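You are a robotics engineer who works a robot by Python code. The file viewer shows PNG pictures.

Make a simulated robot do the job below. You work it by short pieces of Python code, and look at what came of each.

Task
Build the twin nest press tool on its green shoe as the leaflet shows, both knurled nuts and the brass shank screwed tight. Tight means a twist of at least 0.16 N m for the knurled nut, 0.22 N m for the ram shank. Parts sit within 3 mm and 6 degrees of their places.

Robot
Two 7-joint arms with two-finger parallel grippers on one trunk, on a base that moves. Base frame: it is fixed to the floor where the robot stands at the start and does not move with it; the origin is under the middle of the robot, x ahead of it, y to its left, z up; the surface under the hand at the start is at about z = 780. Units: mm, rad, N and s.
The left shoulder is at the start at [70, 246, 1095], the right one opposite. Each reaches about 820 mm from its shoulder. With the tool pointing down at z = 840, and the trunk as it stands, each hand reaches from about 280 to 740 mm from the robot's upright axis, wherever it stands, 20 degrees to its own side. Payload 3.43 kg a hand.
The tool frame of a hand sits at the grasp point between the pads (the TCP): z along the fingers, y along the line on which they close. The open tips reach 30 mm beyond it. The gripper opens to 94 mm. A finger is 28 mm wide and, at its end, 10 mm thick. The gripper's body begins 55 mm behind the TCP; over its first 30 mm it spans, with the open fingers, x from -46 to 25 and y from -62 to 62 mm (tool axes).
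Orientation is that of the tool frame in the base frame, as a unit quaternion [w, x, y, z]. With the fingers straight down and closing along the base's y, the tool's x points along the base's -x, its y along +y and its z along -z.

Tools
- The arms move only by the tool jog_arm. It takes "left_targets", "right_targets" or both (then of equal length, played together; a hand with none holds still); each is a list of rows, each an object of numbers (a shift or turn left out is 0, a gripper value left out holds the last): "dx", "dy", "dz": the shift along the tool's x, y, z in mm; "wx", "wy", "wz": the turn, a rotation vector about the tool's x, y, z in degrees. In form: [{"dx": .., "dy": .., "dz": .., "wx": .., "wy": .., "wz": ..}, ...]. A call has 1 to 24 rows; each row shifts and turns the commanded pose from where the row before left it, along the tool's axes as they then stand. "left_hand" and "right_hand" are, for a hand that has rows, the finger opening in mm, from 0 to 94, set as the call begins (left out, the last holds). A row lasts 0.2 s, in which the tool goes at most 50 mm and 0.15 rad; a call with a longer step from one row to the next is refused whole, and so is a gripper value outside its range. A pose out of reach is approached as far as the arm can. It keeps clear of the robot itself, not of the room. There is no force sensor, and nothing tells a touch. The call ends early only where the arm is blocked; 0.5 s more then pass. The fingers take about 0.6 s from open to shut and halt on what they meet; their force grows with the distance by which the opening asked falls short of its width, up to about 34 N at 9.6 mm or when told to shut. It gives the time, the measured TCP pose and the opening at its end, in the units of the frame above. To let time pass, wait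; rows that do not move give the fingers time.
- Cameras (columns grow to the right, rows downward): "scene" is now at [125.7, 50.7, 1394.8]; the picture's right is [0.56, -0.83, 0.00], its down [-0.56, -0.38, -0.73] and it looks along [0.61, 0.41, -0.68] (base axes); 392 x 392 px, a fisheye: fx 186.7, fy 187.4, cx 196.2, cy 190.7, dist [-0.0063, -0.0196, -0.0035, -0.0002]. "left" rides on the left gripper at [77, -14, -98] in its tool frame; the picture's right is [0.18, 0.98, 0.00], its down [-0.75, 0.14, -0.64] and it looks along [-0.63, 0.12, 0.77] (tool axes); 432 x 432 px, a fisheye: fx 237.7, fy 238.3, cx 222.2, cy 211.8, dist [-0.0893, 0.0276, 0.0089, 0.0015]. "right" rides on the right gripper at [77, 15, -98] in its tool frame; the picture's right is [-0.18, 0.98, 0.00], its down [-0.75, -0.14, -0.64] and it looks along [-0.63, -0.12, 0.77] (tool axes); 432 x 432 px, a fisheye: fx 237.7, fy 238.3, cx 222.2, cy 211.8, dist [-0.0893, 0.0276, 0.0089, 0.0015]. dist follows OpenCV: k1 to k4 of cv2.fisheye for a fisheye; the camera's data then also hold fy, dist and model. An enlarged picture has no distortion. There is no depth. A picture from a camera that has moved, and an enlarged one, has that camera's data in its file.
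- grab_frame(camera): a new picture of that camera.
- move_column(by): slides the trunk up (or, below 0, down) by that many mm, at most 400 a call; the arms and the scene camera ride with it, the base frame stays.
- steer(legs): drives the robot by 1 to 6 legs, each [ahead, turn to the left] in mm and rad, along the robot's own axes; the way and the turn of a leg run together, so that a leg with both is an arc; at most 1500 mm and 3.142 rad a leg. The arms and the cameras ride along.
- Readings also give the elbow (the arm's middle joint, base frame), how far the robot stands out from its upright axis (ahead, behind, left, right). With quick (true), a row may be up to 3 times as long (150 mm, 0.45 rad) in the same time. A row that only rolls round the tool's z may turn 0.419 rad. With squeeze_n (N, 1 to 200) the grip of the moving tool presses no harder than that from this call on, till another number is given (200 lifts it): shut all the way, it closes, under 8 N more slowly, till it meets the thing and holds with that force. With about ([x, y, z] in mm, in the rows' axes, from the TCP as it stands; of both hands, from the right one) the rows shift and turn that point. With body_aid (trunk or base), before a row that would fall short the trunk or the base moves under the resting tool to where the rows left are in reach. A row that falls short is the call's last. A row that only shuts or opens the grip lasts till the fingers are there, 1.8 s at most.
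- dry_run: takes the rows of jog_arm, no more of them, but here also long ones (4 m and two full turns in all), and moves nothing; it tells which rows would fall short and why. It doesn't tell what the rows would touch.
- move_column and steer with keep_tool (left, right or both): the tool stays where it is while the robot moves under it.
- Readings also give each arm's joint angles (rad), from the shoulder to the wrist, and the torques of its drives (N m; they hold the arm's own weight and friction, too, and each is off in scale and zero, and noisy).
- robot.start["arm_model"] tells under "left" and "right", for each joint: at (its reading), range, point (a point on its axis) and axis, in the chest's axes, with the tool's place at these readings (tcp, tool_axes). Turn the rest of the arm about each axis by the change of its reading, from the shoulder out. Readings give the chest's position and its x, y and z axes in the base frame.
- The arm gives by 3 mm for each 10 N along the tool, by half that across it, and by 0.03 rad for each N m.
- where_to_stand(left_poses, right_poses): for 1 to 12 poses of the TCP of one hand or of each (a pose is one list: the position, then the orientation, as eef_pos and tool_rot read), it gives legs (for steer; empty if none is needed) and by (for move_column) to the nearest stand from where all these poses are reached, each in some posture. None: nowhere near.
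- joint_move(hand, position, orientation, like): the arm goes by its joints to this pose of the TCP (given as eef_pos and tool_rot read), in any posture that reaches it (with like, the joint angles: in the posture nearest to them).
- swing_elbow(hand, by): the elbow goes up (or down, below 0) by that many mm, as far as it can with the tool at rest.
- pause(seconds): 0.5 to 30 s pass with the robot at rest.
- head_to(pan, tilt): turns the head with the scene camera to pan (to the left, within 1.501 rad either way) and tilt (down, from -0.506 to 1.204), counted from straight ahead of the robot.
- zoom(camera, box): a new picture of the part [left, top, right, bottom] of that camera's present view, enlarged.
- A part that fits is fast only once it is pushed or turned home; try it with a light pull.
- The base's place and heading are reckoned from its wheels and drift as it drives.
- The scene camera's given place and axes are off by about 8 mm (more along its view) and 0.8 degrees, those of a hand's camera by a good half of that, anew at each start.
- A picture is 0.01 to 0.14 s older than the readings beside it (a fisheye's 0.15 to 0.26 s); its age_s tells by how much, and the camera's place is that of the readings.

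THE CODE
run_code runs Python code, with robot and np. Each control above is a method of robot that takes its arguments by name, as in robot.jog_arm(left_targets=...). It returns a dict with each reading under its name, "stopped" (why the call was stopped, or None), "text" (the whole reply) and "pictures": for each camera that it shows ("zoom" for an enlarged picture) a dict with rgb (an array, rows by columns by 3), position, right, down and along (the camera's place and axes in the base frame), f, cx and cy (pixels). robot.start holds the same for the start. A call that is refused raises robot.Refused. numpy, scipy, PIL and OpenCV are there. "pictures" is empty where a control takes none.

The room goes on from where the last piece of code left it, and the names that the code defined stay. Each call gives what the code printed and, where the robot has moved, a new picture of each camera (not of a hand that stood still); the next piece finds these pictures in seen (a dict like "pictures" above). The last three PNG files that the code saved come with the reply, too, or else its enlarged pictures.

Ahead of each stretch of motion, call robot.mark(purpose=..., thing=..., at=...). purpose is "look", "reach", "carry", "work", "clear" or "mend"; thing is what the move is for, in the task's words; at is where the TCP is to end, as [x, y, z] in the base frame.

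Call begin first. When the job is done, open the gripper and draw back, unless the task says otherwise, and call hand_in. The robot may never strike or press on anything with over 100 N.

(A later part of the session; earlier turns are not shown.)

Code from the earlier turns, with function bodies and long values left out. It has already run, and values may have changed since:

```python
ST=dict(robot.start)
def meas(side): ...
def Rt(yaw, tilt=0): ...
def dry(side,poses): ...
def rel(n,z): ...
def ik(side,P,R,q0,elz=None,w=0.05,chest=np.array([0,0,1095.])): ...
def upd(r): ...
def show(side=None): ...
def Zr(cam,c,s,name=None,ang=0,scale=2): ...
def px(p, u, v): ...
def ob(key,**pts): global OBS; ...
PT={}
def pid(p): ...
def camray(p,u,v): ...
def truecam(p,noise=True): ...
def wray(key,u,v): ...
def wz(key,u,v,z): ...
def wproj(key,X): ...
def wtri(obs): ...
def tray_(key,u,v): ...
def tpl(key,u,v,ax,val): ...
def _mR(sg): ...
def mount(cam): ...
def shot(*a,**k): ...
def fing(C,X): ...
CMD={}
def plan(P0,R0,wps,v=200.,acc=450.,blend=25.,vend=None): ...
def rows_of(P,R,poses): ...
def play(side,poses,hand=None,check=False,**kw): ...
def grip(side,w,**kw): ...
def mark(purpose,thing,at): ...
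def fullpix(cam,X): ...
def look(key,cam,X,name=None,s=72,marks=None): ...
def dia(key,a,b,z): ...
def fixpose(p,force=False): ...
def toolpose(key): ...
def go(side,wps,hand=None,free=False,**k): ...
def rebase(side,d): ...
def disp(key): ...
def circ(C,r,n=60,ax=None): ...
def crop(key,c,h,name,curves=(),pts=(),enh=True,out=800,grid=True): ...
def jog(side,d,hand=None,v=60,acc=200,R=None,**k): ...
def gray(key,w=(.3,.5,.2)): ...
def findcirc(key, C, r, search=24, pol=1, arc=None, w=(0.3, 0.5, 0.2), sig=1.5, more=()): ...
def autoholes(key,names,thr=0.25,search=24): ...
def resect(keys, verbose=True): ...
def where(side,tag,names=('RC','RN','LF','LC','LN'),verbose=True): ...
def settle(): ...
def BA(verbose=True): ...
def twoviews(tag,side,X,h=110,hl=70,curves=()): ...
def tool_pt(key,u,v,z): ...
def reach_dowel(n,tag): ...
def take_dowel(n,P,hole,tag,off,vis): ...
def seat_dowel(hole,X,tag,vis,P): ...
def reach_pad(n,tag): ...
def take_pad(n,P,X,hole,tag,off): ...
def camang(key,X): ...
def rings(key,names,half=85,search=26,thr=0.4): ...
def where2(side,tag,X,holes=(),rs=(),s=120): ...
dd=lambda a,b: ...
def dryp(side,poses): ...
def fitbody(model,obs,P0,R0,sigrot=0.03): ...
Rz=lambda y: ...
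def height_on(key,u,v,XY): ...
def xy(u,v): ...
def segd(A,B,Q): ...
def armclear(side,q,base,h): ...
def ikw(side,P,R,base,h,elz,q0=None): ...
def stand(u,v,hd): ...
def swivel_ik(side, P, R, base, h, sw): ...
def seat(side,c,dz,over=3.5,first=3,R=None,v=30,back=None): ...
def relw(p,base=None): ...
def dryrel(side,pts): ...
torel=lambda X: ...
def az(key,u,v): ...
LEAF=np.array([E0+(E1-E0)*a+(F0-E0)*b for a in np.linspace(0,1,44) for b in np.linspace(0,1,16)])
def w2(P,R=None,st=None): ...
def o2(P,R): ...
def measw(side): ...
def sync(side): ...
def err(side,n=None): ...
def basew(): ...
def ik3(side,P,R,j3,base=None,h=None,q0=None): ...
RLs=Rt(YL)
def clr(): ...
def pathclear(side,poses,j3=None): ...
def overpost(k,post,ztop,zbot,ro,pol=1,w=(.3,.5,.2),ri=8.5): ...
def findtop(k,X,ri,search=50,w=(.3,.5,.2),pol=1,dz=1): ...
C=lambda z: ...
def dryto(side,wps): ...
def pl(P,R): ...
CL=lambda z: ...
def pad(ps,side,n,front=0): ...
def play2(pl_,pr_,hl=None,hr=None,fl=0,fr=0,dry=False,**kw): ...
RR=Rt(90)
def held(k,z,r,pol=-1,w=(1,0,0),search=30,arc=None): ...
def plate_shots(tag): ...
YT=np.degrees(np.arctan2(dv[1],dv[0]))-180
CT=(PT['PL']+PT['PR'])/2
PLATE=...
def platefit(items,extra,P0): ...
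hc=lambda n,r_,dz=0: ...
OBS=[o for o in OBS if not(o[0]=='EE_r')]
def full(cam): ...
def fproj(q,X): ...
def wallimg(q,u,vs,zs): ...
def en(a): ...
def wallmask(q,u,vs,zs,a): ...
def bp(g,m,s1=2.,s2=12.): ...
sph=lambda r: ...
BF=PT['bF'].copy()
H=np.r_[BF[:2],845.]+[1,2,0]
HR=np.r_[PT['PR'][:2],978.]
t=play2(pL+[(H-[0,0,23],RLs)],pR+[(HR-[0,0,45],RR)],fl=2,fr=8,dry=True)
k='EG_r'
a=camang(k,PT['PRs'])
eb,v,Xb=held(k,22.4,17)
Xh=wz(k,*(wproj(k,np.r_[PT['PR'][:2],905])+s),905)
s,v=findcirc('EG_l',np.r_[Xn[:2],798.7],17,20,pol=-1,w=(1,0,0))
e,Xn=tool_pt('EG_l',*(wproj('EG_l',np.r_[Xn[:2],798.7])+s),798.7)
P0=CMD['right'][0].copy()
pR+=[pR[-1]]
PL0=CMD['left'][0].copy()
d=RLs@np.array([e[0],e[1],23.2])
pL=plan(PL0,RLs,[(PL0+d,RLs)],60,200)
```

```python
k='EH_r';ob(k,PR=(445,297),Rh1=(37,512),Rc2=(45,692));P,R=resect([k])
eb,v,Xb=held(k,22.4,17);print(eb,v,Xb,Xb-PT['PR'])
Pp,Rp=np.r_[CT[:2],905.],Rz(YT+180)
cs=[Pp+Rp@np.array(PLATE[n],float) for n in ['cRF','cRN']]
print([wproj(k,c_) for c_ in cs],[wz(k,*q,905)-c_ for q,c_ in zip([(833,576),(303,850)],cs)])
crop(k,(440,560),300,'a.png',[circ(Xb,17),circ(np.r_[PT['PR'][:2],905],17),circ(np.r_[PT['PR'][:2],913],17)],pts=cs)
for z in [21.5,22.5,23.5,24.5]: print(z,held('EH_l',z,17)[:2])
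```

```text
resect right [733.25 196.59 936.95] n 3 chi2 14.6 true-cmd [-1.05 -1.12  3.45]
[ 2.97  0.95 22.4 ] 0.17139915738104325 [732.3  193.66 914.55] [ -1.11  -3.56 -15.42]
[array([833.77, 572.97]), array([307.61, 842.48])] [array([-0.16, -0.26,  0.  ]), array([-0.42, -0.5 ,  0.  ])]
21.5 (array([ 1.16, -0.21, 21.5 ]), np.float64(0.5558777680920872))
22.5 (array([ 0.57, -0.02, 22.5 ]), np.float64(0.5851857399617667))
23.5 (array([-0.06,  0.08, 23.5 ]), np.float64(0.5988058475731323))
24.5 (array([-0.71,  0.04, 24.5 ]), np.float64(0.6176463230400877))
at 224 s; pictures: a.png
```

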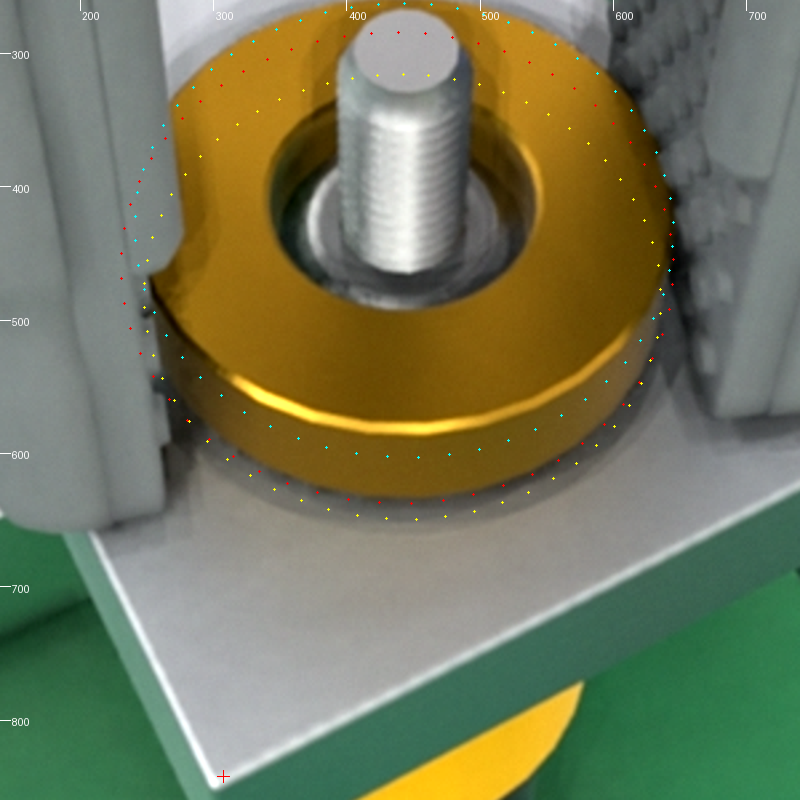

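```python
mark('work','brass bush',np.r_[PT['PR'][:2],935])
P0=CMD['right'][0].copy()
play('right',[(P0+[0,0,-2],RR),(P0+[0,0,-4],RR),(P0+[0,0,-4],RR),(P0+[0,0,-4],RR)]);err('right');print(ST['right_joint torques'])
look('EI_r','right',np.r_[PT['PR'][:2],912],'a.png',s=110)
```

```text
right rows None at [734.41 196.46 935.9 ] meas-cmd [ 0.11 -1.25  6.4 ] rot [0.   0.   0.46] w 32.7 t 225.2
[9.36, -2.19, 4.8, -1.78, -0.32, 0.16, 0.09]
at 225 s; pictures: scene, a.png
```

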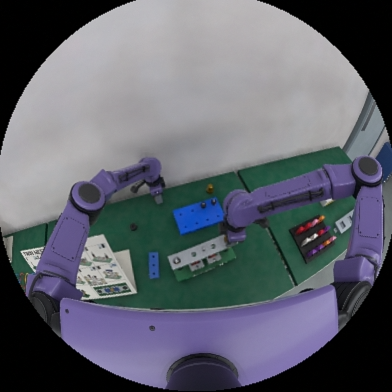

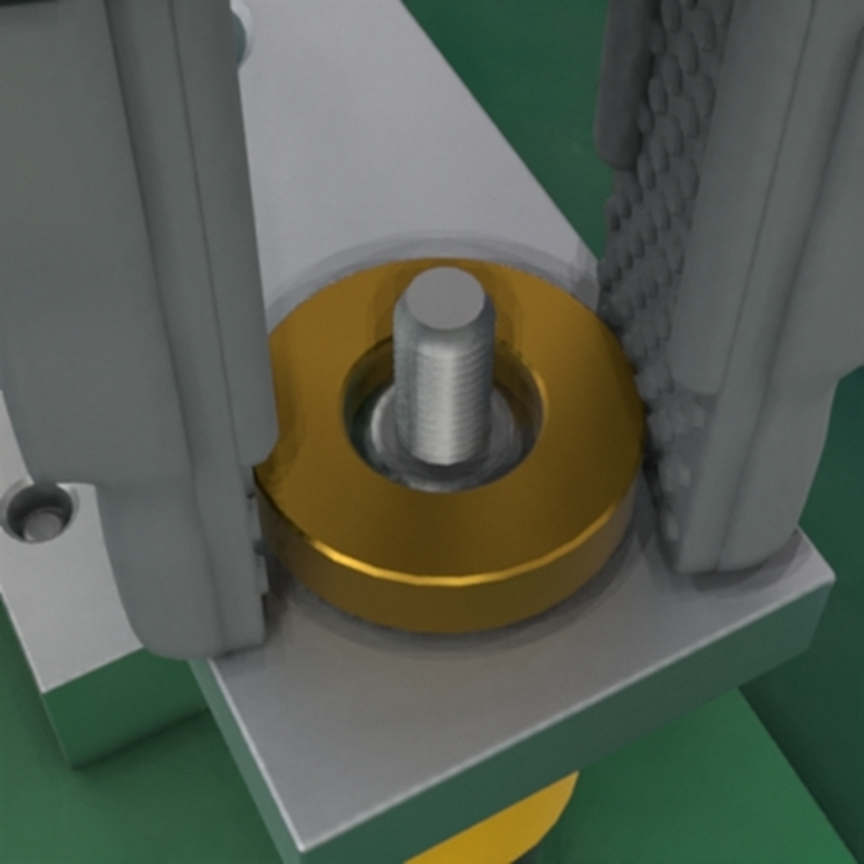

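```python
P0=CMD['right'][0].copy()
play('right',[(P0+[0,0,4],RR),(P0+[0,0,6.8],RR)]);err('right')
P0=CMD['right'][0].copy();U2=PT['U2'].copy();U1=PT['U1'].copy();HU=np.r_[U2[:2],865.]+[0.5,1.2,0]
pR=plan(*CMD['right'],[(P0+[0,0,50],RR,15),(np.array([870,205,950.]),RR,70),(HU+[-12,-1,28],RR,20),(HU,RR)],200,400)
PL0=CMD['left'][0].copy();H=np.r_[PT['PL'][:2],979.]+[1.2,2.0,0]
pL=plan(*CMD['left'],[(PL0+[-2,0,40],RLs,25),(np.array([850,430,975.]),RLs,80),(H+[25,6,10],RLs,20),(H,RLs)],220,400)
t=play2(pL+[(H-[0,0,45],RLs)],pR+[(HU-[0,0,23],RR)],fr=2,dry=True);print(t,len(pL),len(pR));assert 'every row' in t[0]
mark('carry','brass bush',np.r_[PT['PL'][:2],936])
play2(pL,pR,hr=48,fr=2);settle();clr()
look('EJ_l','left',np.r_[PT['PL'][:2],935],'a.png',s=110)
look('EJ_l2','left',[PT['sNL'],PT['sFL'],PT['st2']],'b.png',s=150)
look('EJ_s','scene',np.r_[PT['PR'][:2],912],'c.png',s=65)
for k in ['EJ_l','EJ_l2','EJ_s']: print(k,{n:np.round(wproj(k,PT[n])).tolist() for n in ['PL','PR','sNL','sFL','st1','st2','st3','Lh1']})
```

```text
right rows None at [734.61 196.46 936.3 ] meas-cmd [ 0.31 -1.25  0.  ] rot [-0.    0.16  0.38] w 32.7 t 226.0
('every row is in reach', 14) 13 11
left rows 13 at [673.98 382.77 979.5 ] meas-cmd [-1.13 -2.79  0.5 ] rot [-0.07 -0.09  0.15] w 32.9 t 229.2
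right rows 13 at [947.07 218.87 865.7 ] meas-cmd [-2.5   2.33  0.7 ] rot [0.08 0.41 0.54] w 47.6 t 229.2
q [ 2.27  0.2   0.77  2.34 -1.15 -0.81  0.73] {'fore': 191, 'wrist': 144, 'cam': 113, 'elbow': array([ 694.,  606., 1424.])} [697.3, 604.0, 1419.4]
EJ_l {'PL': [416.0, 421.0], 'PR': [619.0, -571.0], 'sNL': [720.0, 1067.0], 'sFL': [44.0, 922.0], 'st1': [157.0, 1669.0], 'st2': [-72.0, 1498.0], 'st3': [-279.0, 1342.0], 'Lh1': [644.0, 423.0]}
EJ_l2 {'PL': [540.0, -22.0], 'PR': [630.0, -461.0], 'sNL': [674.0, 264.0], 'sFL': [375.0, 199.0], 'st1': [426.0, 530.0], 'st2': [324.0, 454.0], 'st3': [233.0, 385.0], 'Lh1': [641.0, -21.0]}
EJ_s {'PL': [-225.0, 589.0], 'PR': [370.0, 338.0], 'sNL': [-209.0, 879.0], 'sFL': [-305.0, 578.0], 'st1': [-486.0, 789.0], 'st2': [-482.0, 678.0], 'st3': [-479.0, 573.0], 'Lh1': [12.0, 682.0]}
at 230 s; pictures: scene, right, left, a.png, b.png, c.png
```

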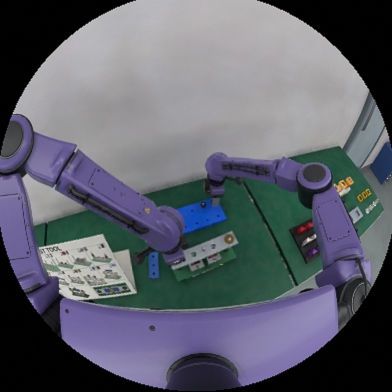

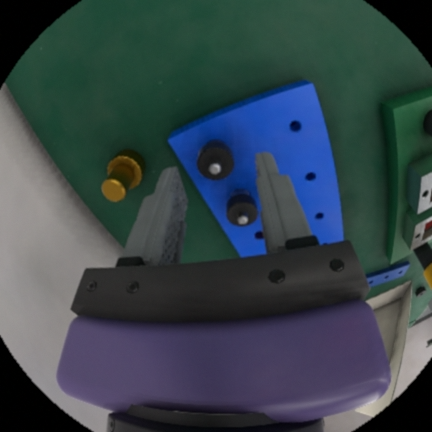

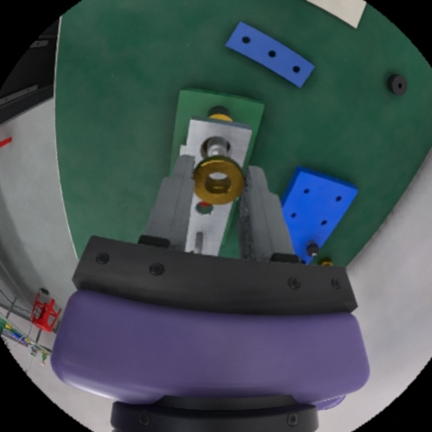

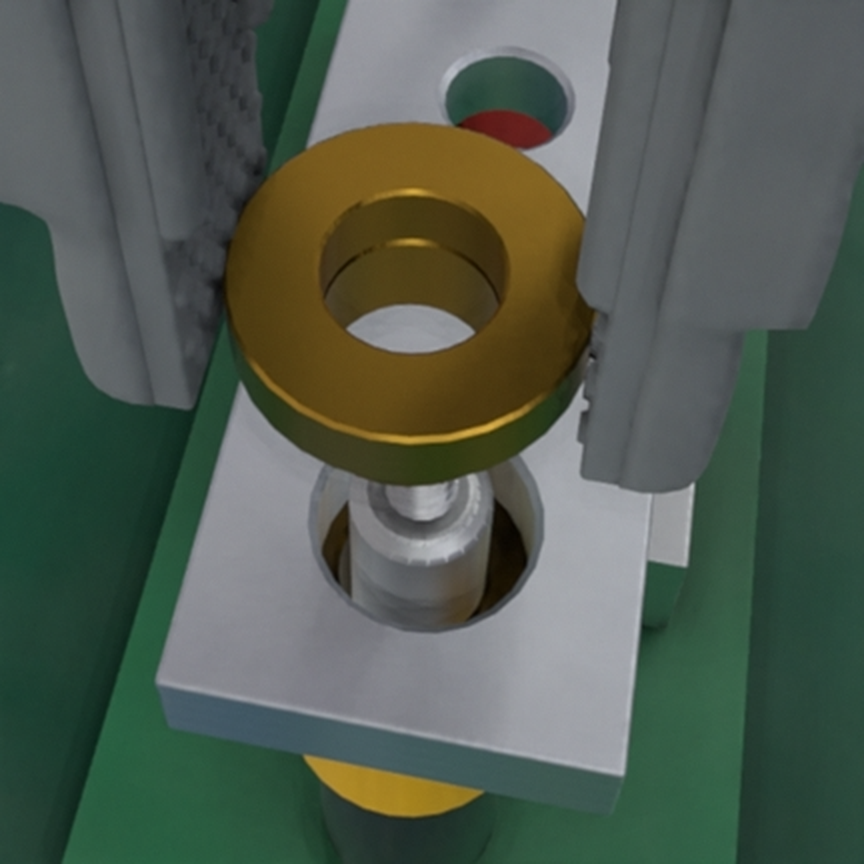

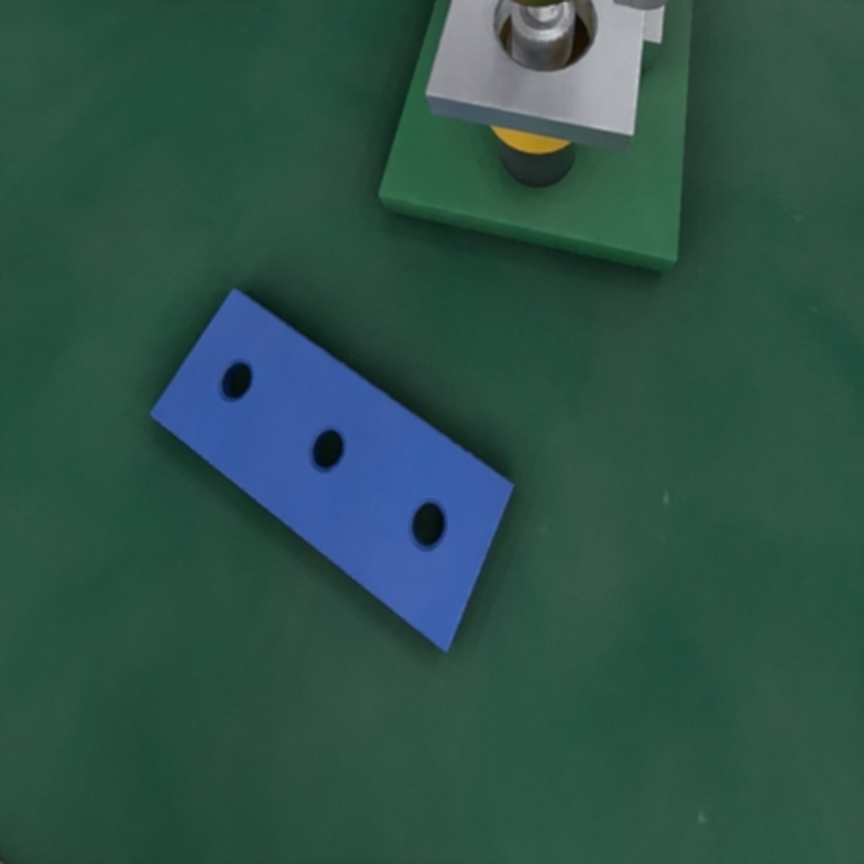

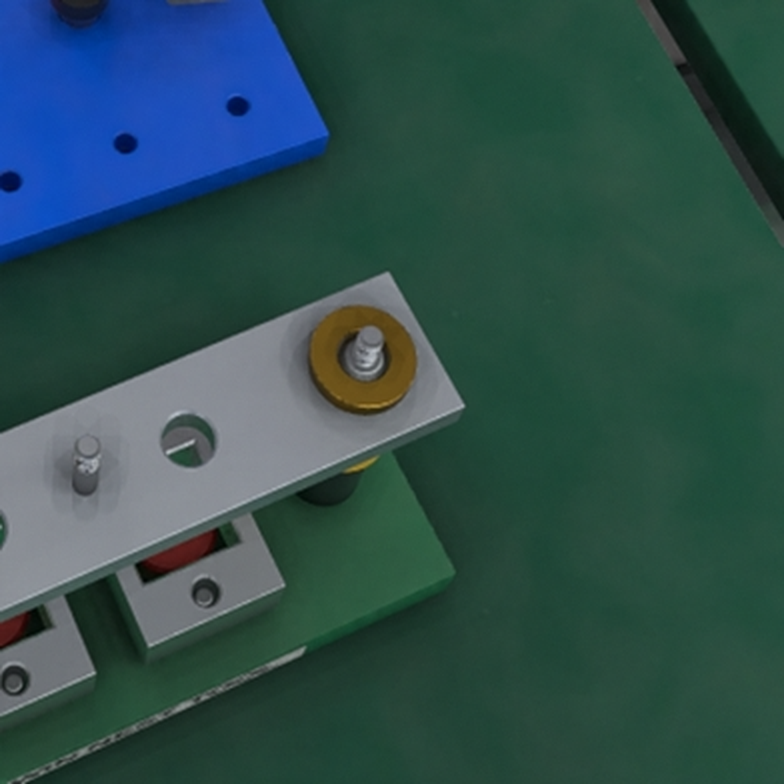

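```python
ob('EJ_l2',sNL=(676,262),sFL=(379,197),st1=(429,525),st2=(328,450),st3=(237,381))
k='EJ_l';P,R=resect([k]);a=camang(k,PT['PLs'])
s,v=findcirc(k,PT['PLs'],8,14,pol=-1,arc=(a-80,a+80));print('post',s,v);ob(k,PLs=tuple(wproj(k,PT['PLs'])+s));P,R=resect([k])
for z in [22.5,23.5,24.5]: print(z,held(k,z,17)[:2])
eb,v,Xb=held(k,23.7,17);print('post - bush',PT['PL']-Xb,Xb)
s,v=findcirc(k,np.r_[PT['PL'][:2],905],13.3,10,pol=1,arc=(a-110,a+110));Xh=wz(k,*(wproj(k,np.r_[PT['PL'][:2],905])+s),905);print('hole-post',Xh-PT['PL'],v)
crop(k,(430,400),300,'a.png',[circ(Xb,17),circ(PT['PLs'],8),circ(Xh,13.3),circ(Xb-[0,0,20],8.3),circ(Xb-[0,0,8],17)])
look('EJ_r','right',[U2,U2-[0,0,20]],'b.png',s=110)
look('EJ_r2','right',[PT['T4'],PT['T3'],PT['tNR']],'c.png',s=110)
for k in ['EJ_r','EJ_r2']: print(k,{n:np.round(wproj(k,PT[n])).tolist() for n in ['U1','U2','T3','T4','tNR','tFR']})
```

```text
resect left [675.27 384.23 980.2 ] n 5 chi2 5.9 true-cmd [ 0.16 -1.33  1.2 ]
post [ -1.75 -11.75] 0.49000070605690715
resect left [674.84 384.62 979.12] n 6 chi2 30.1 true-cmd [-0.27 -0.94  0.12]
22.5 (array([ 0.38, -0.41, 22.5 ]), np.float64(0.3169110267861053))
23.5 (array([-0.18, -0.26, 23.5 ]), np.float64(0.31703199633635293))
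24.5 (array([-0.68, -0.17, 24.5 ]), np.float64(0.31473171491665014))
post - bush [ -0.84  -0.63 -25.42] [674.75 384.19 955.43]
hole-post [ -0.56  -0.45 -25.  ] 0.5421469765461601
EJ_r {'U1': [226.0, -11.0], 'U2': [424.0, 353.0], 'T3': [-295.0, 310.0], 'T4': [-201.0, 711.0], 'tNR': [-414.0, 1168.0], 'tFR': [783.0, 588.0]}
EJ_r2 {'U1': [905.0, -182.0], 'U2': [1051.0, 86.0], 'T3': [523.0, 54.0], 'T4': [592.0, 348.0], 'tNR': [435.0, 684.0], 'tFR': [1314.0, 258.0]}
at 230 s; pictures: a.png, b.png, c.png
```

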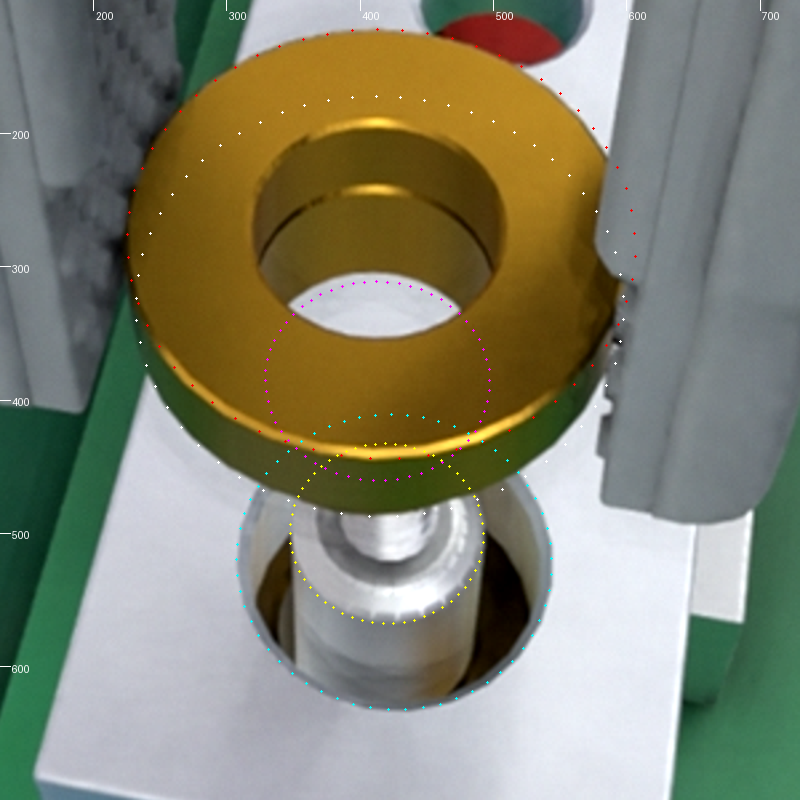

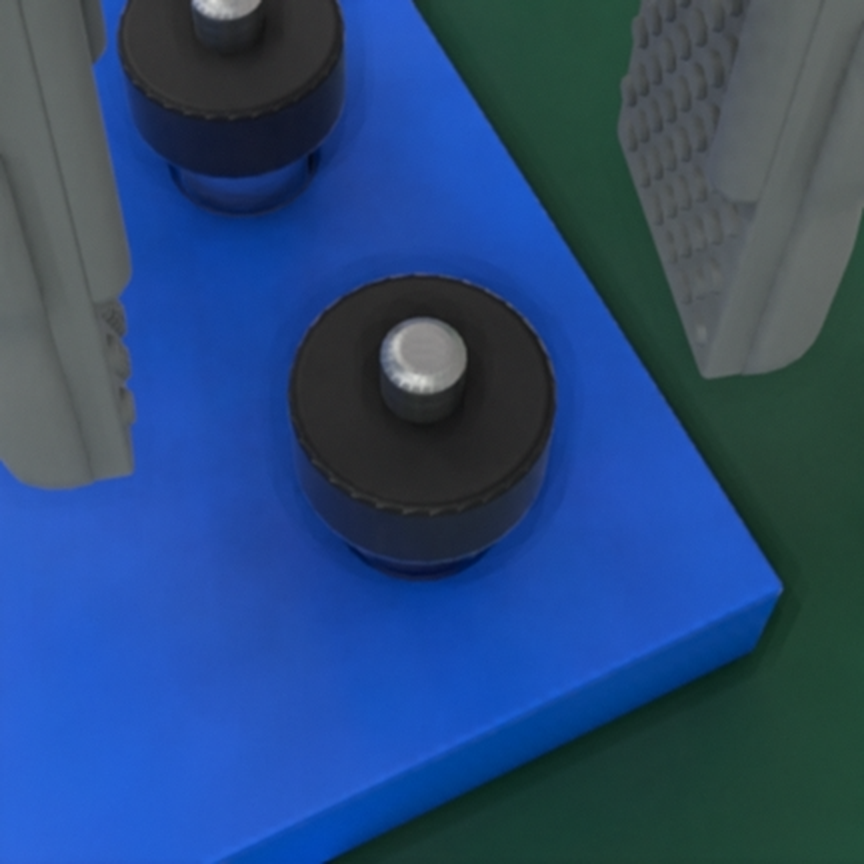

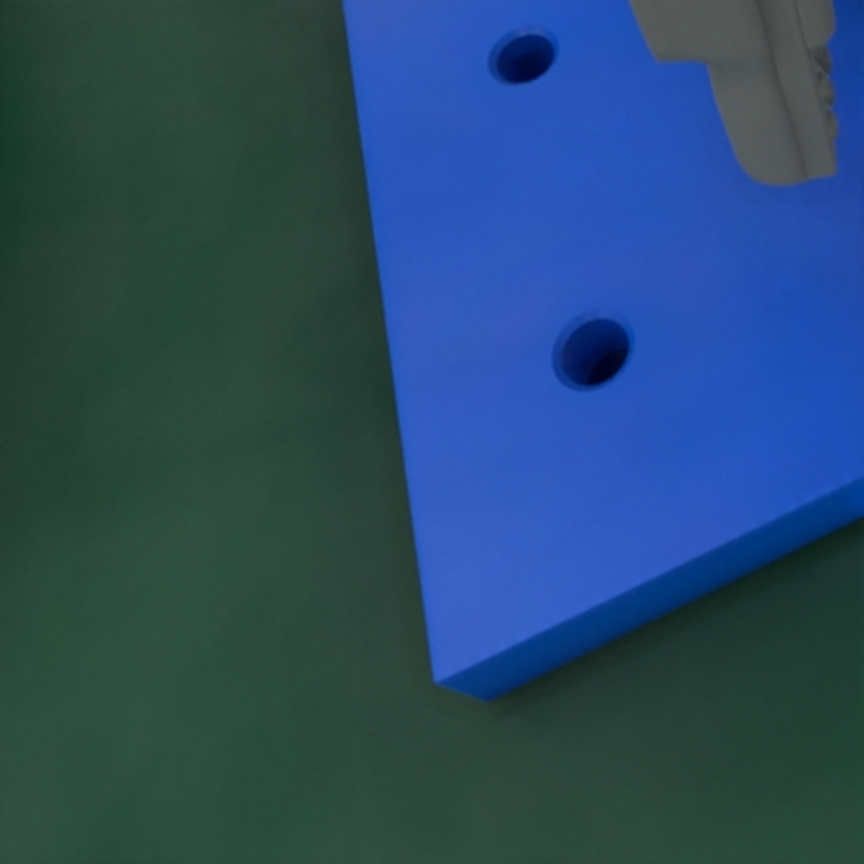

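```python
OBS=[o for o in OBS if not(o[0]=='EJ_l' and o[1]=='PLs')]
ob('EJ_r2',T3=(523,55),T4=(593,350),tNR=(434,683));ob('EJ_r',tFR=(783,588),U2=(424,349))
k='EJ_r';P,R=resect([k])
eU,XU=tool_pt(k,424,349,827.5);print(eU,XU)
crop(k,(424,420),200,'a.png',[circ(np.r_[XU[:2],820.7],12),circ(np.r_[XU[:2],819.7],13),circ(np.r_[XU[:2],808.7],13),circ(np.r_[XU[:2],826],4)])
P0=CMD['left'][0].copy()
pL=plan(P0,RLs,[(P0+[-0.9,-0.6,-4],RLs,2),(P0+[-0.9,-0.6,-44],RLs)],35,150);pL+=[pL[-1]]
PR0=CMD['right'][0].copy();d=RR@np.array([eU[0],eU[1],P[2]-842]);print(d)
pR=plan(PR0,RR,[(PR0+d,RR)],60,200)
play2(pL,pR);grip('right',0)
look('EK_l','left',np.r_[PT['PL'][:2],912],'b.png',s=110)
look('EK_r','right',U2,'c.png',s=110)
```

```text
resect right [946.68 217.65 865.9 ] n 5 chi2 12.1 true-cmd [-2.89  1.11  0.9 ]
[ 2.24 -2.56 38.39] [949.04 215.47 827.5 ]
[  2.56  -2.24 -23.9 ]
left rows 9 at [674.28 382.17 936.6 ] meas-cmd [ 0.07 -2.78  1.6 ] rot [0.   0.   0.15] w 32.9 t 231.6
right rows 9 at [951.5 214.2 842.3] meas-cmd [-0.63 -0.1   1.2 ] rot [0.08 0.24 0.46] w 47.6 t 231.6
right rows None at [950.1  214.29 841.3 ] meas-cmd [-2.03 -0.01  0.2 ] rot [0.08 0.41 0.46] w 24.8 t 232.4
at 232 s; pictures: scene, right, left, a.png, b.png, c.png
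```

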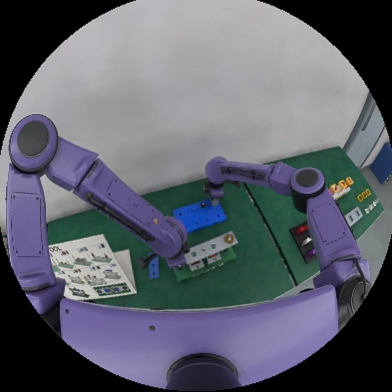

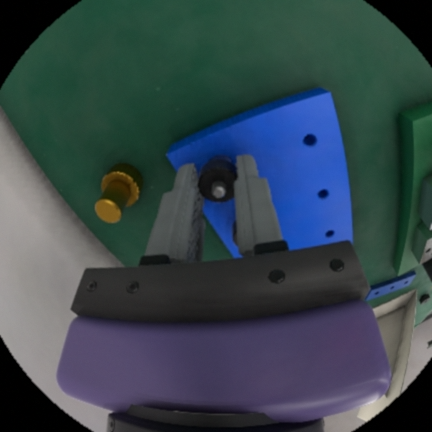

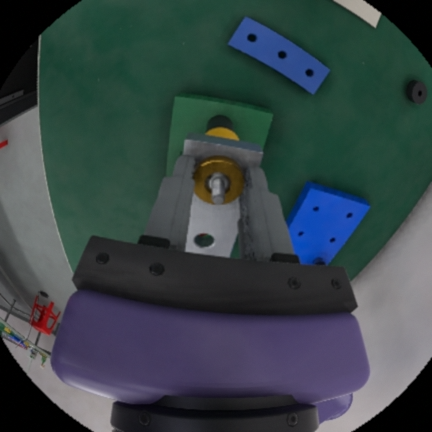

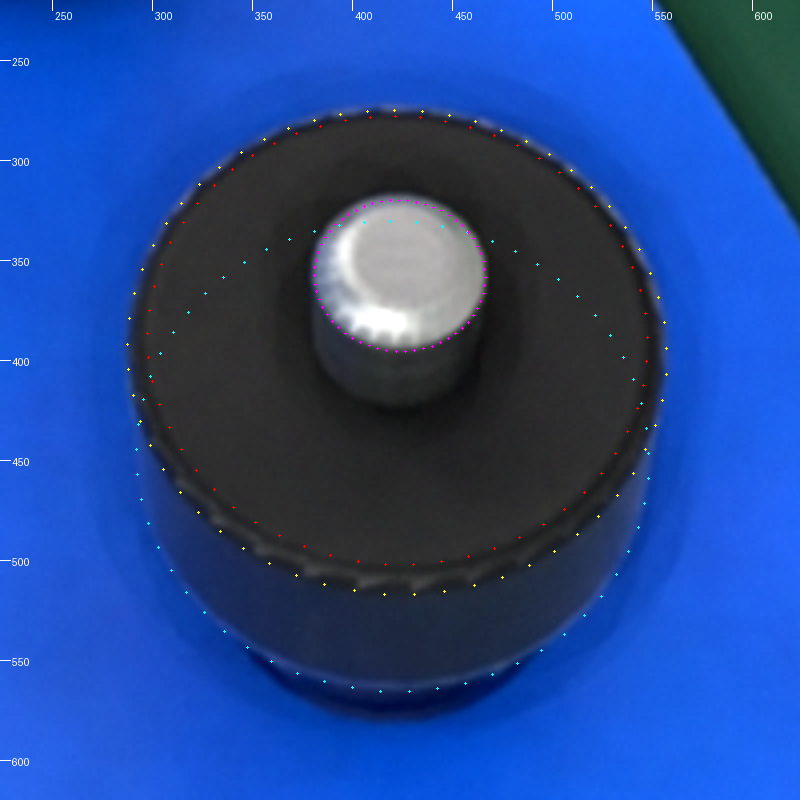

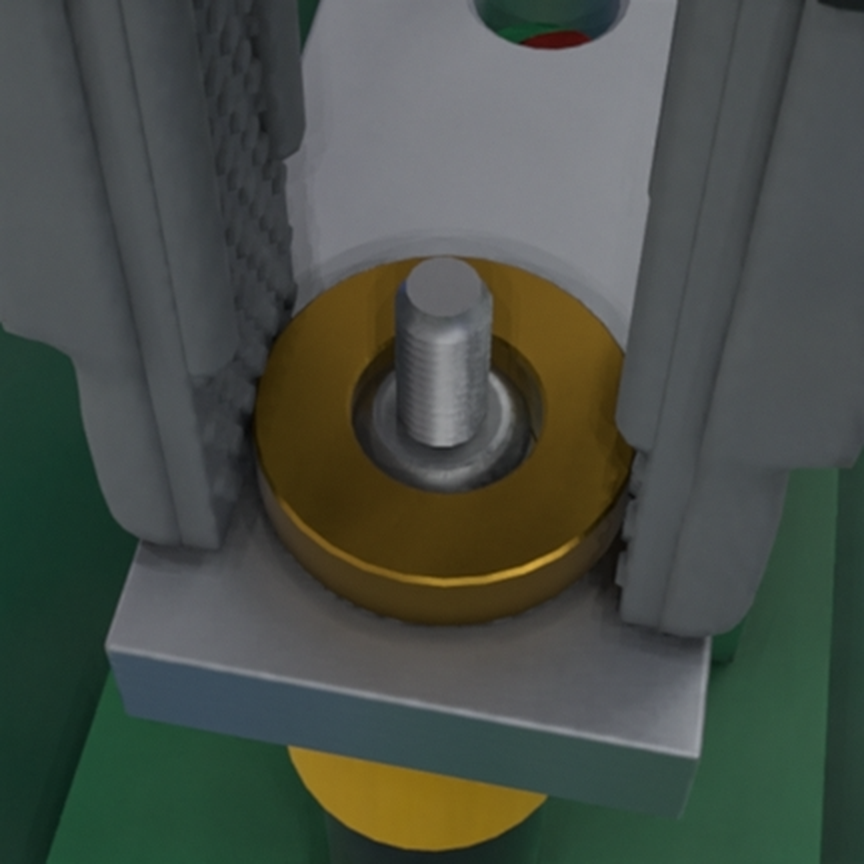

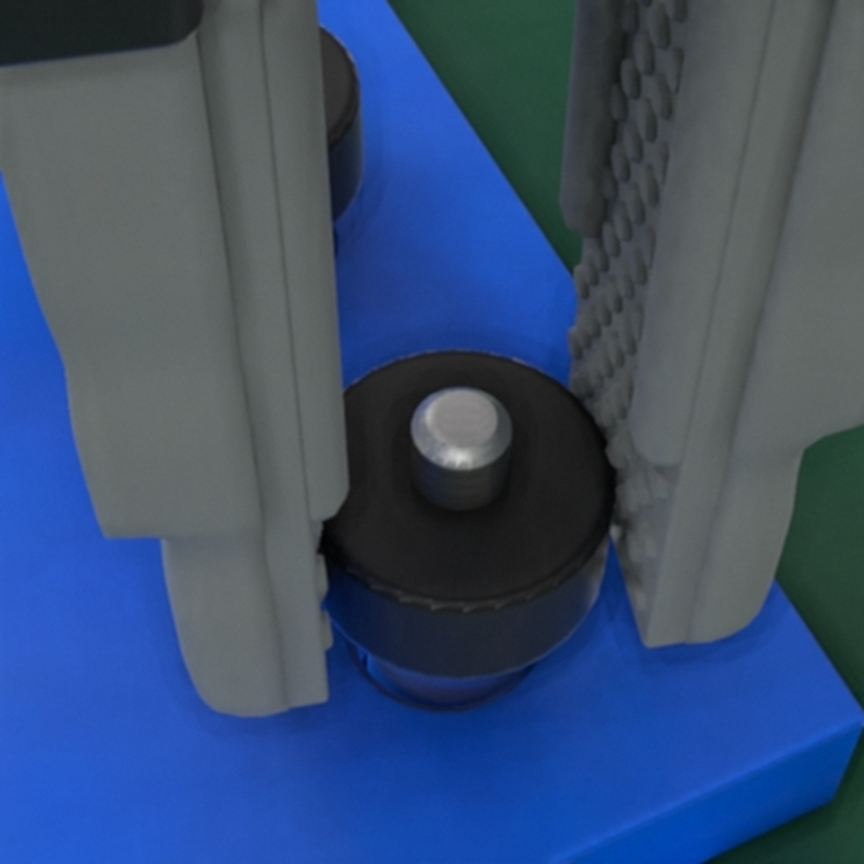

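```python
AX=(PT['PL']-PT['PR']);AX[2]=0;AX/=np.linalg.norm(AX)
HR_=np.r_[CT[:2],905.]-36*AX;HL_=np.r_[CT[:2],905.]+36*AX;print(HR_,HL_)
dv=PT['st3']-PT['st1'];YST=np.degrees(np.arctan2(dv[1],dv[0]));RST=Rt(YST);print(YST,PT['st2'])
P0=CMD['left'][0].copy();HS=np.r_[PT['st2'][:2],838.]+[0,1.5,0]
pL=plan(*CMD['left'],[(P0+[0,0,45],RLs,15),(np.array([684,455,985.]),Rt(-35),30),(HS+[0,0,80],RST,40),(HS,RST)],200,400)
PR0=CMD['right'][0].copy();HP=np.r_[HR_[:2],976.]+[0.7,1.0,0]
pR=plan(*CMD['right'],[(PR0+[0,0,22],RR,3),(PR0+[0,0,60],RR,25),(np.array([800,245,985.]),RR,50),(HP+[15,-1,7],RR,12),(HP,RR)],170,300)
t=play2(pL+[(HS-[0,0,28],RST)],pR+[(HP-[0,0,40],RR)],fl=2,dry=True);print(t,len(pL),len(pR),pathclear('left',pL+[(HS-[0,0,28],RST)]))
for p,R_ in pL: print(p,round(np.degrees(np.arctan2(-R_[0,1],R_[1,1]))))
```

```text
[714.61 256.09 905.  ] [692.71 324.68 905.  ]
1.4065806648889645 [689.43 487.99 789.2 ]
('every row is in reach', 18) 15 13 {'fore': -4, 'wrist': 31, 'cam': 63}
[674.21 384.95 942.97] -72
[674.22 385.02 966.87] -72
[675.64 395.23 980.31] -67
[677.6  409.22 981.73] -59
[679.65 423.86 982.78] -52
[681.61 437.79 982.39] -44
[683.35 449.95 978.39] -36
[684.88 460.39 970.39] -28
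[686.17 468.8  958.19] -20
[687.3  475.94 943.79] -13
[688.2  481.69 928.87] -5
[689.03 486.98 907.61] 1
[689.43 489.49 869.87] 1
[689.43 489.49 845.97] 1
[689.43 489.49 838.  ] 1
at 232 s; pictures: scene
```

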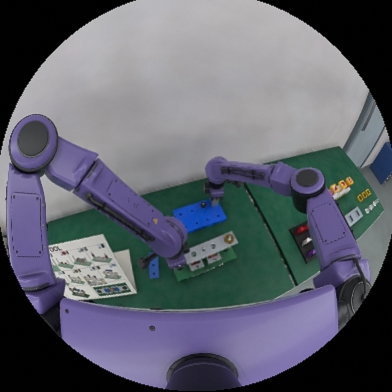

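```python
q0=np.array(ST['left_joint angles']);b=basew();h=ST['chest position'][2]
for X in [np.r_[PT['st2'][:2],810.],np.r_[PT['st2'][:2],838.],np.r_[PT['st2'][:2],900.],np.r_[CT[:2],975.]]:
    s=''
    for j3 in [-0.3,0,0.2,0.4,0.6,0.8]:
        q,er=ik3('left',X,RST if X[2]<950 else RLs,j3,None,None,q0);c=armclear('left',q,b,h);s+='\n   %.1f: f%d elb%s q%s e%.0f'%(j3,c['fore'],c['elbow'],q,er)
    print(X,'w',c['wrist'],'c',c['cam'],s)
qr=np.array(ST['right_joint angles']);print(qr)
for yaw in [YST,YST+180]:
    for j3 in [0.3,0.8]:
        q,er=ik3('right',np.r_[PT['st2'][:2],810.],Rt(yaw),j3,None,None,qr);print(yaw,j3,q,round(er,1),armclear('right',q,b,h))
print(LEAF.shape)
```

```text
[689.43 487.99 810.  ] w 32 c 64 
   -0.3: f44 elb[ 710.  452. 1333.] q[ 1.98 -0.4   0.09  2.14 -0.47  0.24  0.8 ] e2
   0.0: f45 elb[ 710.  452. 1333.] q[ 1.98 -0.4   0.09  2.14 -0.43  0.24  0.77] e0
   0.2: f46 elb[ 736.  527. 1330.] q[ 1.94 -0.12  0.2   2.14  0.56  0.28 -0.45] e0
   0.4: f22 elb[ 740.  644. 1293.] q[ 1.81  0.31  0.4   2.14  0.85  0.64 -1.24] e0
   0.6: f2 elb[ 716.  713. 1248.] q[ 1.64  0.58  0.6   2.14  0.76  0.91 -1.56] e0
   0.8: f-7 elb[ 689.  750. 1210.] q[ 1.46  0.75  0.8   2.14 -1.88 -1.11  1.98] e0
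[689.43 487.99 838.  ] w 32 c 73 
   -0.3: f48 elb[ 700.  452. 1361.] q[ 2.09 -0.4   0.12  2.21 -0.6   0.22  0.95] e2
   0.0: f50 elb[ 699.  452. 1362.] q[ 2.1  -0.4   0.12  2.21 -0.56  0.21  0.92] e1
   0.2: f50 elb[ 722.  513. 1361.] q[ 2.06 -0.17  0.2   2.21  0.49  0.22 -0.29] e0
   0.4: f35 elb[ 734.  648. 1320.] q[ 1.91  0.32  0.4   2.21  0.92  0.64 -1.28] e0
   0.6: f18 elb[ 712.  721. 1269.] q[ 1.73  0.61  0.6   2.21  0.81  0.95 -1.59] e0
   0.8: f8 elb[ 685.  758. 1227.] q[ 1.54  0.78  0.8   2.21 -1.82 -1.15  1.99] e0
[689.43 487.99 900.  ] w 33 c 97 
   -0.3: f64 elb[ 662.  451. 1422.] q[ 2.36 -0.4   0.19  2.35 -1.24  0.19  1.61] e2
   0.0: f65 elb[ 661.  451. 1422.] q[ 2.36 -0.4   0.19  2.36 -1.22  0.18  1.6 ] e1
   0.2: f67 elb[ 663.  455. 1423.] q[ 2.36 -0.39  0.2   2.36 -1.16  0.16  1.56] e0
   0.4: f66 elb[ 709.  654. 1381.] q[ 2.14  0.34  0.4   2.36 -1.68 -0.62  2.05] e0
   0.6: f58 elb[ 695.  736. 1316.] q[ 1.94  0.67  0.6   2.36 -1.65 -1.    2.  ] e0
   0.8: f49 elb[ 674.  773. 1268.] q[ 1.73  0.85  0.8   2.36 -1.65 -1.23  1.98] e0
[703.66 290.38 975.  ] w 236 c 190 
   -0.3: f270 elb[ 621.  440. 1454.] q[ 2.53 -0.4   0.71  2.01 -0.14 -0.51 -0.06] e4
   0.0: f271 elb[ 621.  440. 1454.] q[ 2.53 -0.4   0.71  2.01 -0.15 -0.52 -0.05] e3
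   0.2: f271 elb[ 621.  440. 1454.] q[ 2.53 -0.4   0.71  2.01 -0.16 -0.52 -0.04] e2
   0.4: f272 elb[ 621.  440. 1454.] q[ 2.53 -0.4   0.71  2.01 -0.17 -0.52 -0.03] e1
   0.6: f272 elb[ 621.  440. 1454.] q[ 2.53 -0.4   0.72  2.01 -0.18 -0.52 -0.02] e0
   0.8: f264 elb[ 672.  490. 1433.] q[ 2.34 -0.2   0.8   2.01 -0.69 -0.68  0.44] e0
[ 1.41  0.22  1.08  1.02 -1.07 -1.24 -0.48]
1.4065806648889645 0.3 [ 1.41 -0.4   0.9   1.29 -1.26 -1.1   1.98] 3.2 {'fore': 50, 'wrist': 36, 'cam': 67, 'elbow': array([ 698.,  210., 1194.])}
1.4065806648889645 0.8 [ 1.39 -0.4   0.91  1.28 -1.27 -1.13  1.99] 0.6 {'fore': 47, 'wrist': 33, 'cam': 64, 'elbow': array([ 697.,  211., 1190.])}
181.40658066488896 0.3 [ 1.41 -0.4   0.9   1.3  -1.26 -1.1  -1.16] 3.2 {'fore': 50, 'wrist': 36, 'cam': 112, 'elbow': array([ 698.,  210., 1195.])}
181.40658066488896 0.8 [ 1.39 -0.4   0.91  1.28 -1.27 -1.13 -1.16] 0.6 {'fore': 47, 'wrist': 33, 'cam': 110, 'elbow': array([ 697.,  211., 1190.])}
(704, 3)
at 232 s; pictures: none, as the robot has not moved
```

```python
NF=PT['nutF'].copy()
for X in [np.r_[NF[:2],818.],np.r_[NF[:2],845.],np.r_[NF[:2],900.]]:
    s=''
    for j3 in [0.2,0.4,0.6,0.8,1.0]:
        q,er=ik3('left',X,RLs,j3,None,None,q0);c=armclear('left',q,b,h);s+='\n   %.1f: f%d elb%s q%s e%.0f'%(j3,c['fore'],c['elbow'],q,er)
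    print(X,'w',c['wrist'],'c',c['cam'],s)
```

```text
[862.72 583.08 818.  ] w 83 c 133 
   0.2: f65 elb[ 735.  648. 1312.] q[ 1.88  0.3   0.2   1.63 -0.75 -0.44 -0.52] e0
   0.4: f61 elb[ 722.  697. 1290.] q[ 1.81  0.5   0.4   1.63 -1.09 -0.62 -0.26] e0
   0.6: f56 elb[ 705.  732. 1264.] q[ 1.71  0.66  0.6   1.63 -1.25 -0.8  -0.16] e0
   0.8: f48 elb[ 689.  755. 1238.] q[ 1.59  0.77  0.8   1.63 -1.35 -0.95 -0.11] e0
   1.0: f39 elb[ 674.  769. 1214.] q[ 1.45  0.84  1.    1.63 -1.42 -1.08 -0.08] e0
[862.72 583.08 845.  ] w 79 c 119 
   0.2: f73 elb[ 728.  654. 1334.] q[ 1.97  0.33  0.2   1.69 -0.75 -0.47 -0.5 ] e0
   0.4: f70 elb[ 714.  706. 1310.] q[ 1.9   0.54  0.4   1.69 -1.07 -0.67 -0.25] e0
   0.6: f65 elb[ 698.  741. 1281.] q[ 1.79  0.7   0.6   1.69 -1.23 -0.86 -0.14] e0
   0.8: f59 elb[ 682.  764. 1253.] q[ 1.66  0.81  0.8   1.69 -1.32 -1.01 -0.09] e0
   1.0: f51 elb[ 668.  778. 1227.] q[ 1.52  0.88  1.    1.69 -1.39 -1.14 -0.06] e0
[862.72 583.08 900.  ] w 79 c 96 
   0.2: f94 elb[ 708.  667. 1376.] q[ 2.14  0.37  0.2   1.8  -0.71 -0.57 -0.49] e0
   0.4: f92 elb[ 694.  722. 1345.] q[ 2.06  0.6   0.4   1.8  -1.02 -0.78 -0.24] e0
   0.6: f88 elb[ 680.  758. 1311.] q[ 1.94  0.76  0.6   1.8  -1.16 -0.97 -0.12] e0
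   0.8: f84 elb[ 667.  779. 1280.] q[ 1.8   0.88  0.8   1.8  -1.24 -1.13 -0.06] e0
   1.0: f78 elb[ 656.  791. 1253.] q[ 1.65  0.95  1.    1.8  -1.3  -1.26 -0.02] e0
at 232 s; pictures: none, as the robot has not moved
```

```python
P0=CMD['left'][0].copy();HN=np.r_[NF[:2],845.]+[1,2,0]
pL=plan(*CMD['left'],[(P0+[0,0,48],RLs,15),(np.array([835,455,975.]),RLs,60),(HN+[0,-18,35],RLs,25),(HN,RLs)],220,400)
t=play2(pL+[(HN-[0,0,26],RLs)],pR+[(HP-[0,0,40],RR)],fl=2,dry=True);print(t,len(pL),len(pR),pathclear('left',pL));assert 'every row' in t[0]
mark('carry','punch',np.r_[HR_[:2],938])
play2(pL,pR,hl=56,fl=2);settle();clr()
look('EL_r','right',np.r_[HR_[:2],930],'a.png',s=110)
look('EL_r2','right',[PT['sNR'],PT['sFR'],PT['PR']],'b.png',s=140)
look('EL_s','scene',np.r_[HR_[:2],920],'c.png',s=65)
for k in ['EL_r','EL_r2','EL_s']: print(k,{n:np.round(wproj(k,PT[n])).tolist() for n in ['PL','PR','sNR','sFR','Rc2','Rh1','Lh1']})
```

```text
('every row is in reach', 15) 12 13 {'fore': 63, 'wrist': 80, 'cam': 58}
left rows 14 at [861.65 583.61 840.5 ] meas-cmd [-2.07 -1.47 -4.5 ] rot [0.   0.   0.15] w 56.1 t 235.7
right rows 14 at [717.32 255.75 977.7 ] meas-cmd [ 2.01 -1.34  1.7 ] rot [0.   0.   0.38] w 24.8 t 235.7
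q [ 1.82  0.65  0.53  1.68 -1.19 -0.79 -0.18] {'fore': 66, 'wrist': 81, 'cam': 123, 'elbow': array([ 704.,  731., 1287.])} [705.4, 727.7, 1288.0]
EL_r {'PL': [-9.0, -350.0], 'PR': [799.0, 1030.0], 'sNR': [384.0, 1704.0], 'sFR': [1060.0, 1212.0], 'Rc2': [260.0, 1051.0], 'Rh1': [241.0, 830.0], 'Lh1': [64.0, 425.0]}
EL_r2 {'PL': [42.0, -389.0], 'PR': [377.0, 183.0], 'sNR': [205.0, 462.0], 'sFR': [485.0, 258.0], 'Rc2': [154.0, 192.0], 'Rh1': [146.0, 100.0], 'Lh1': [72.0, -68.0]}
EL_s {'PL': [-40.0, 525.0], 'PR': [558.0, 273.0], 'sNR': [643.0, 512.0], 'sFR': [505.0, 253.0], 'Rc2': [471.0, 525.0], 'Rh1': [391.0, 531.0], 'Lh1': [198.0, 619.0]}
at 236 s; pictures: scene, right, left, a.png, b.png, c.png
```

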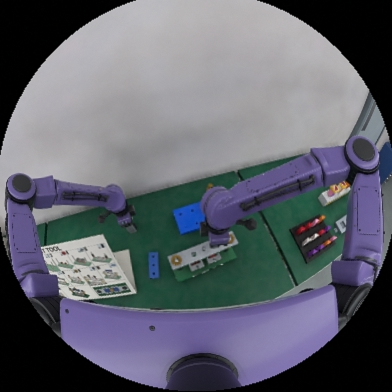

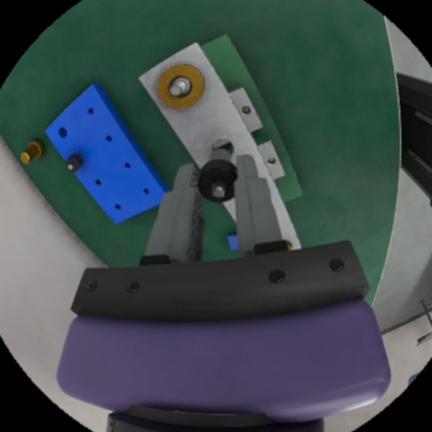

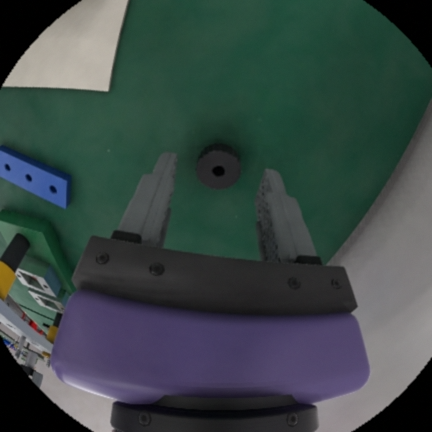

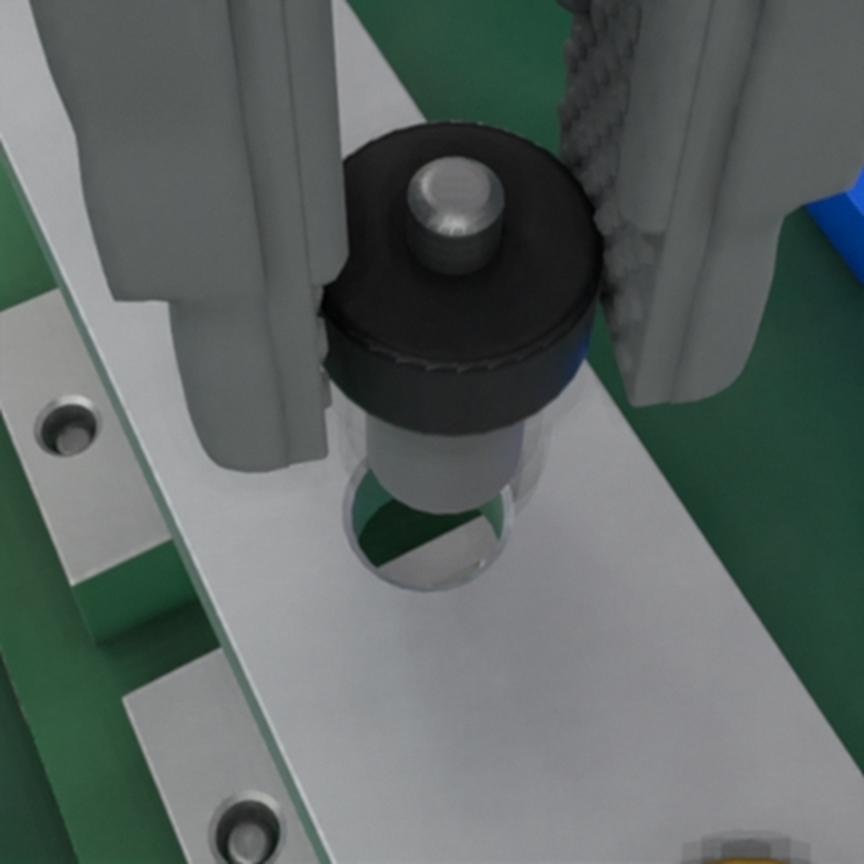

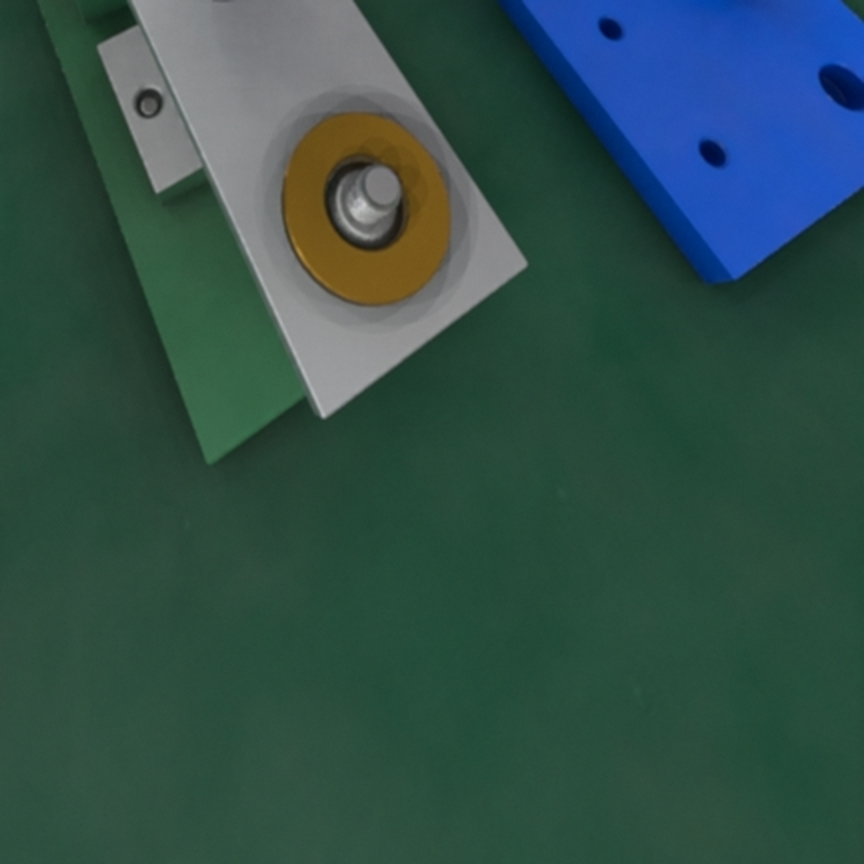

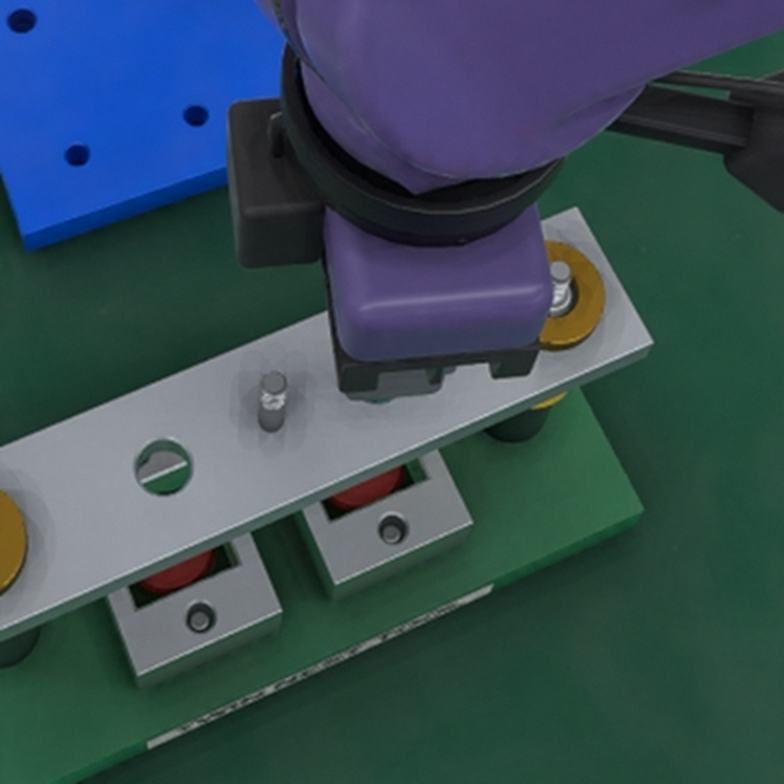

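```python
ob('EL_r2',PR=(380,186),sNR=(208,463),Rc2=(157,195),Rh1=(149,103),T4=(713,153),T3=(611,28));ob('EL_r',Lh1=(68,426),Rh1=(247,832),Lc2=(72,585),Rc1=(123,698))
k='EL_r';P,R=resect([k]);a=camang(k,HR_)
ep,Xp=tool_pt(k,455,184,P[2]-13.6);print('pin',ep,Xp)
s,v=findcirc(k,HR_,9.3,20,pol=1,arc=(a-100,a+100));Xh=wz(k,*(wproj(k,HR_)+s),905);print('hole',Xh,Xh-HR_,v)
ax=lambda z:P+R@[ep[0],ep[1],z]
crop(k,(440,360),260,'a.png',[circ(ax(20.6),12),circ(ax(32.6),13),circ(Xh,9.3),circ(ax(58),8),circ(ax(64),8),circ(ax(15),4)])
print('hole-punch',Xh-ax(60))
look('EL_l','left',np.r_[HR_[:2],930],'b.png',s=72)
k='EL_r2';crop(k,(370,210),120,'c.png',[circ(np.r_[PT['PR'][:2],913],17),circ(np.r_[PT['PR'][:2],915],17),circ(PT['PRs'],8)])
```

```text
resect right [716.47 256.73 977.6 ] n 10 chi2 33.8 true-cmd [ 1.16 -0.36  1.6 ]
pin [-0.13 -0.15 13.6 ] [716.58 256.86 964.  ]
hole [714.94 255.79 905.  ] [ 0.33 -0.29  0.  ] 0.32725526285249606
hole-punch [ -1.51  -1.04 -12.6 ]
at 236 s; pictures: a.png, b.png, c.png
```

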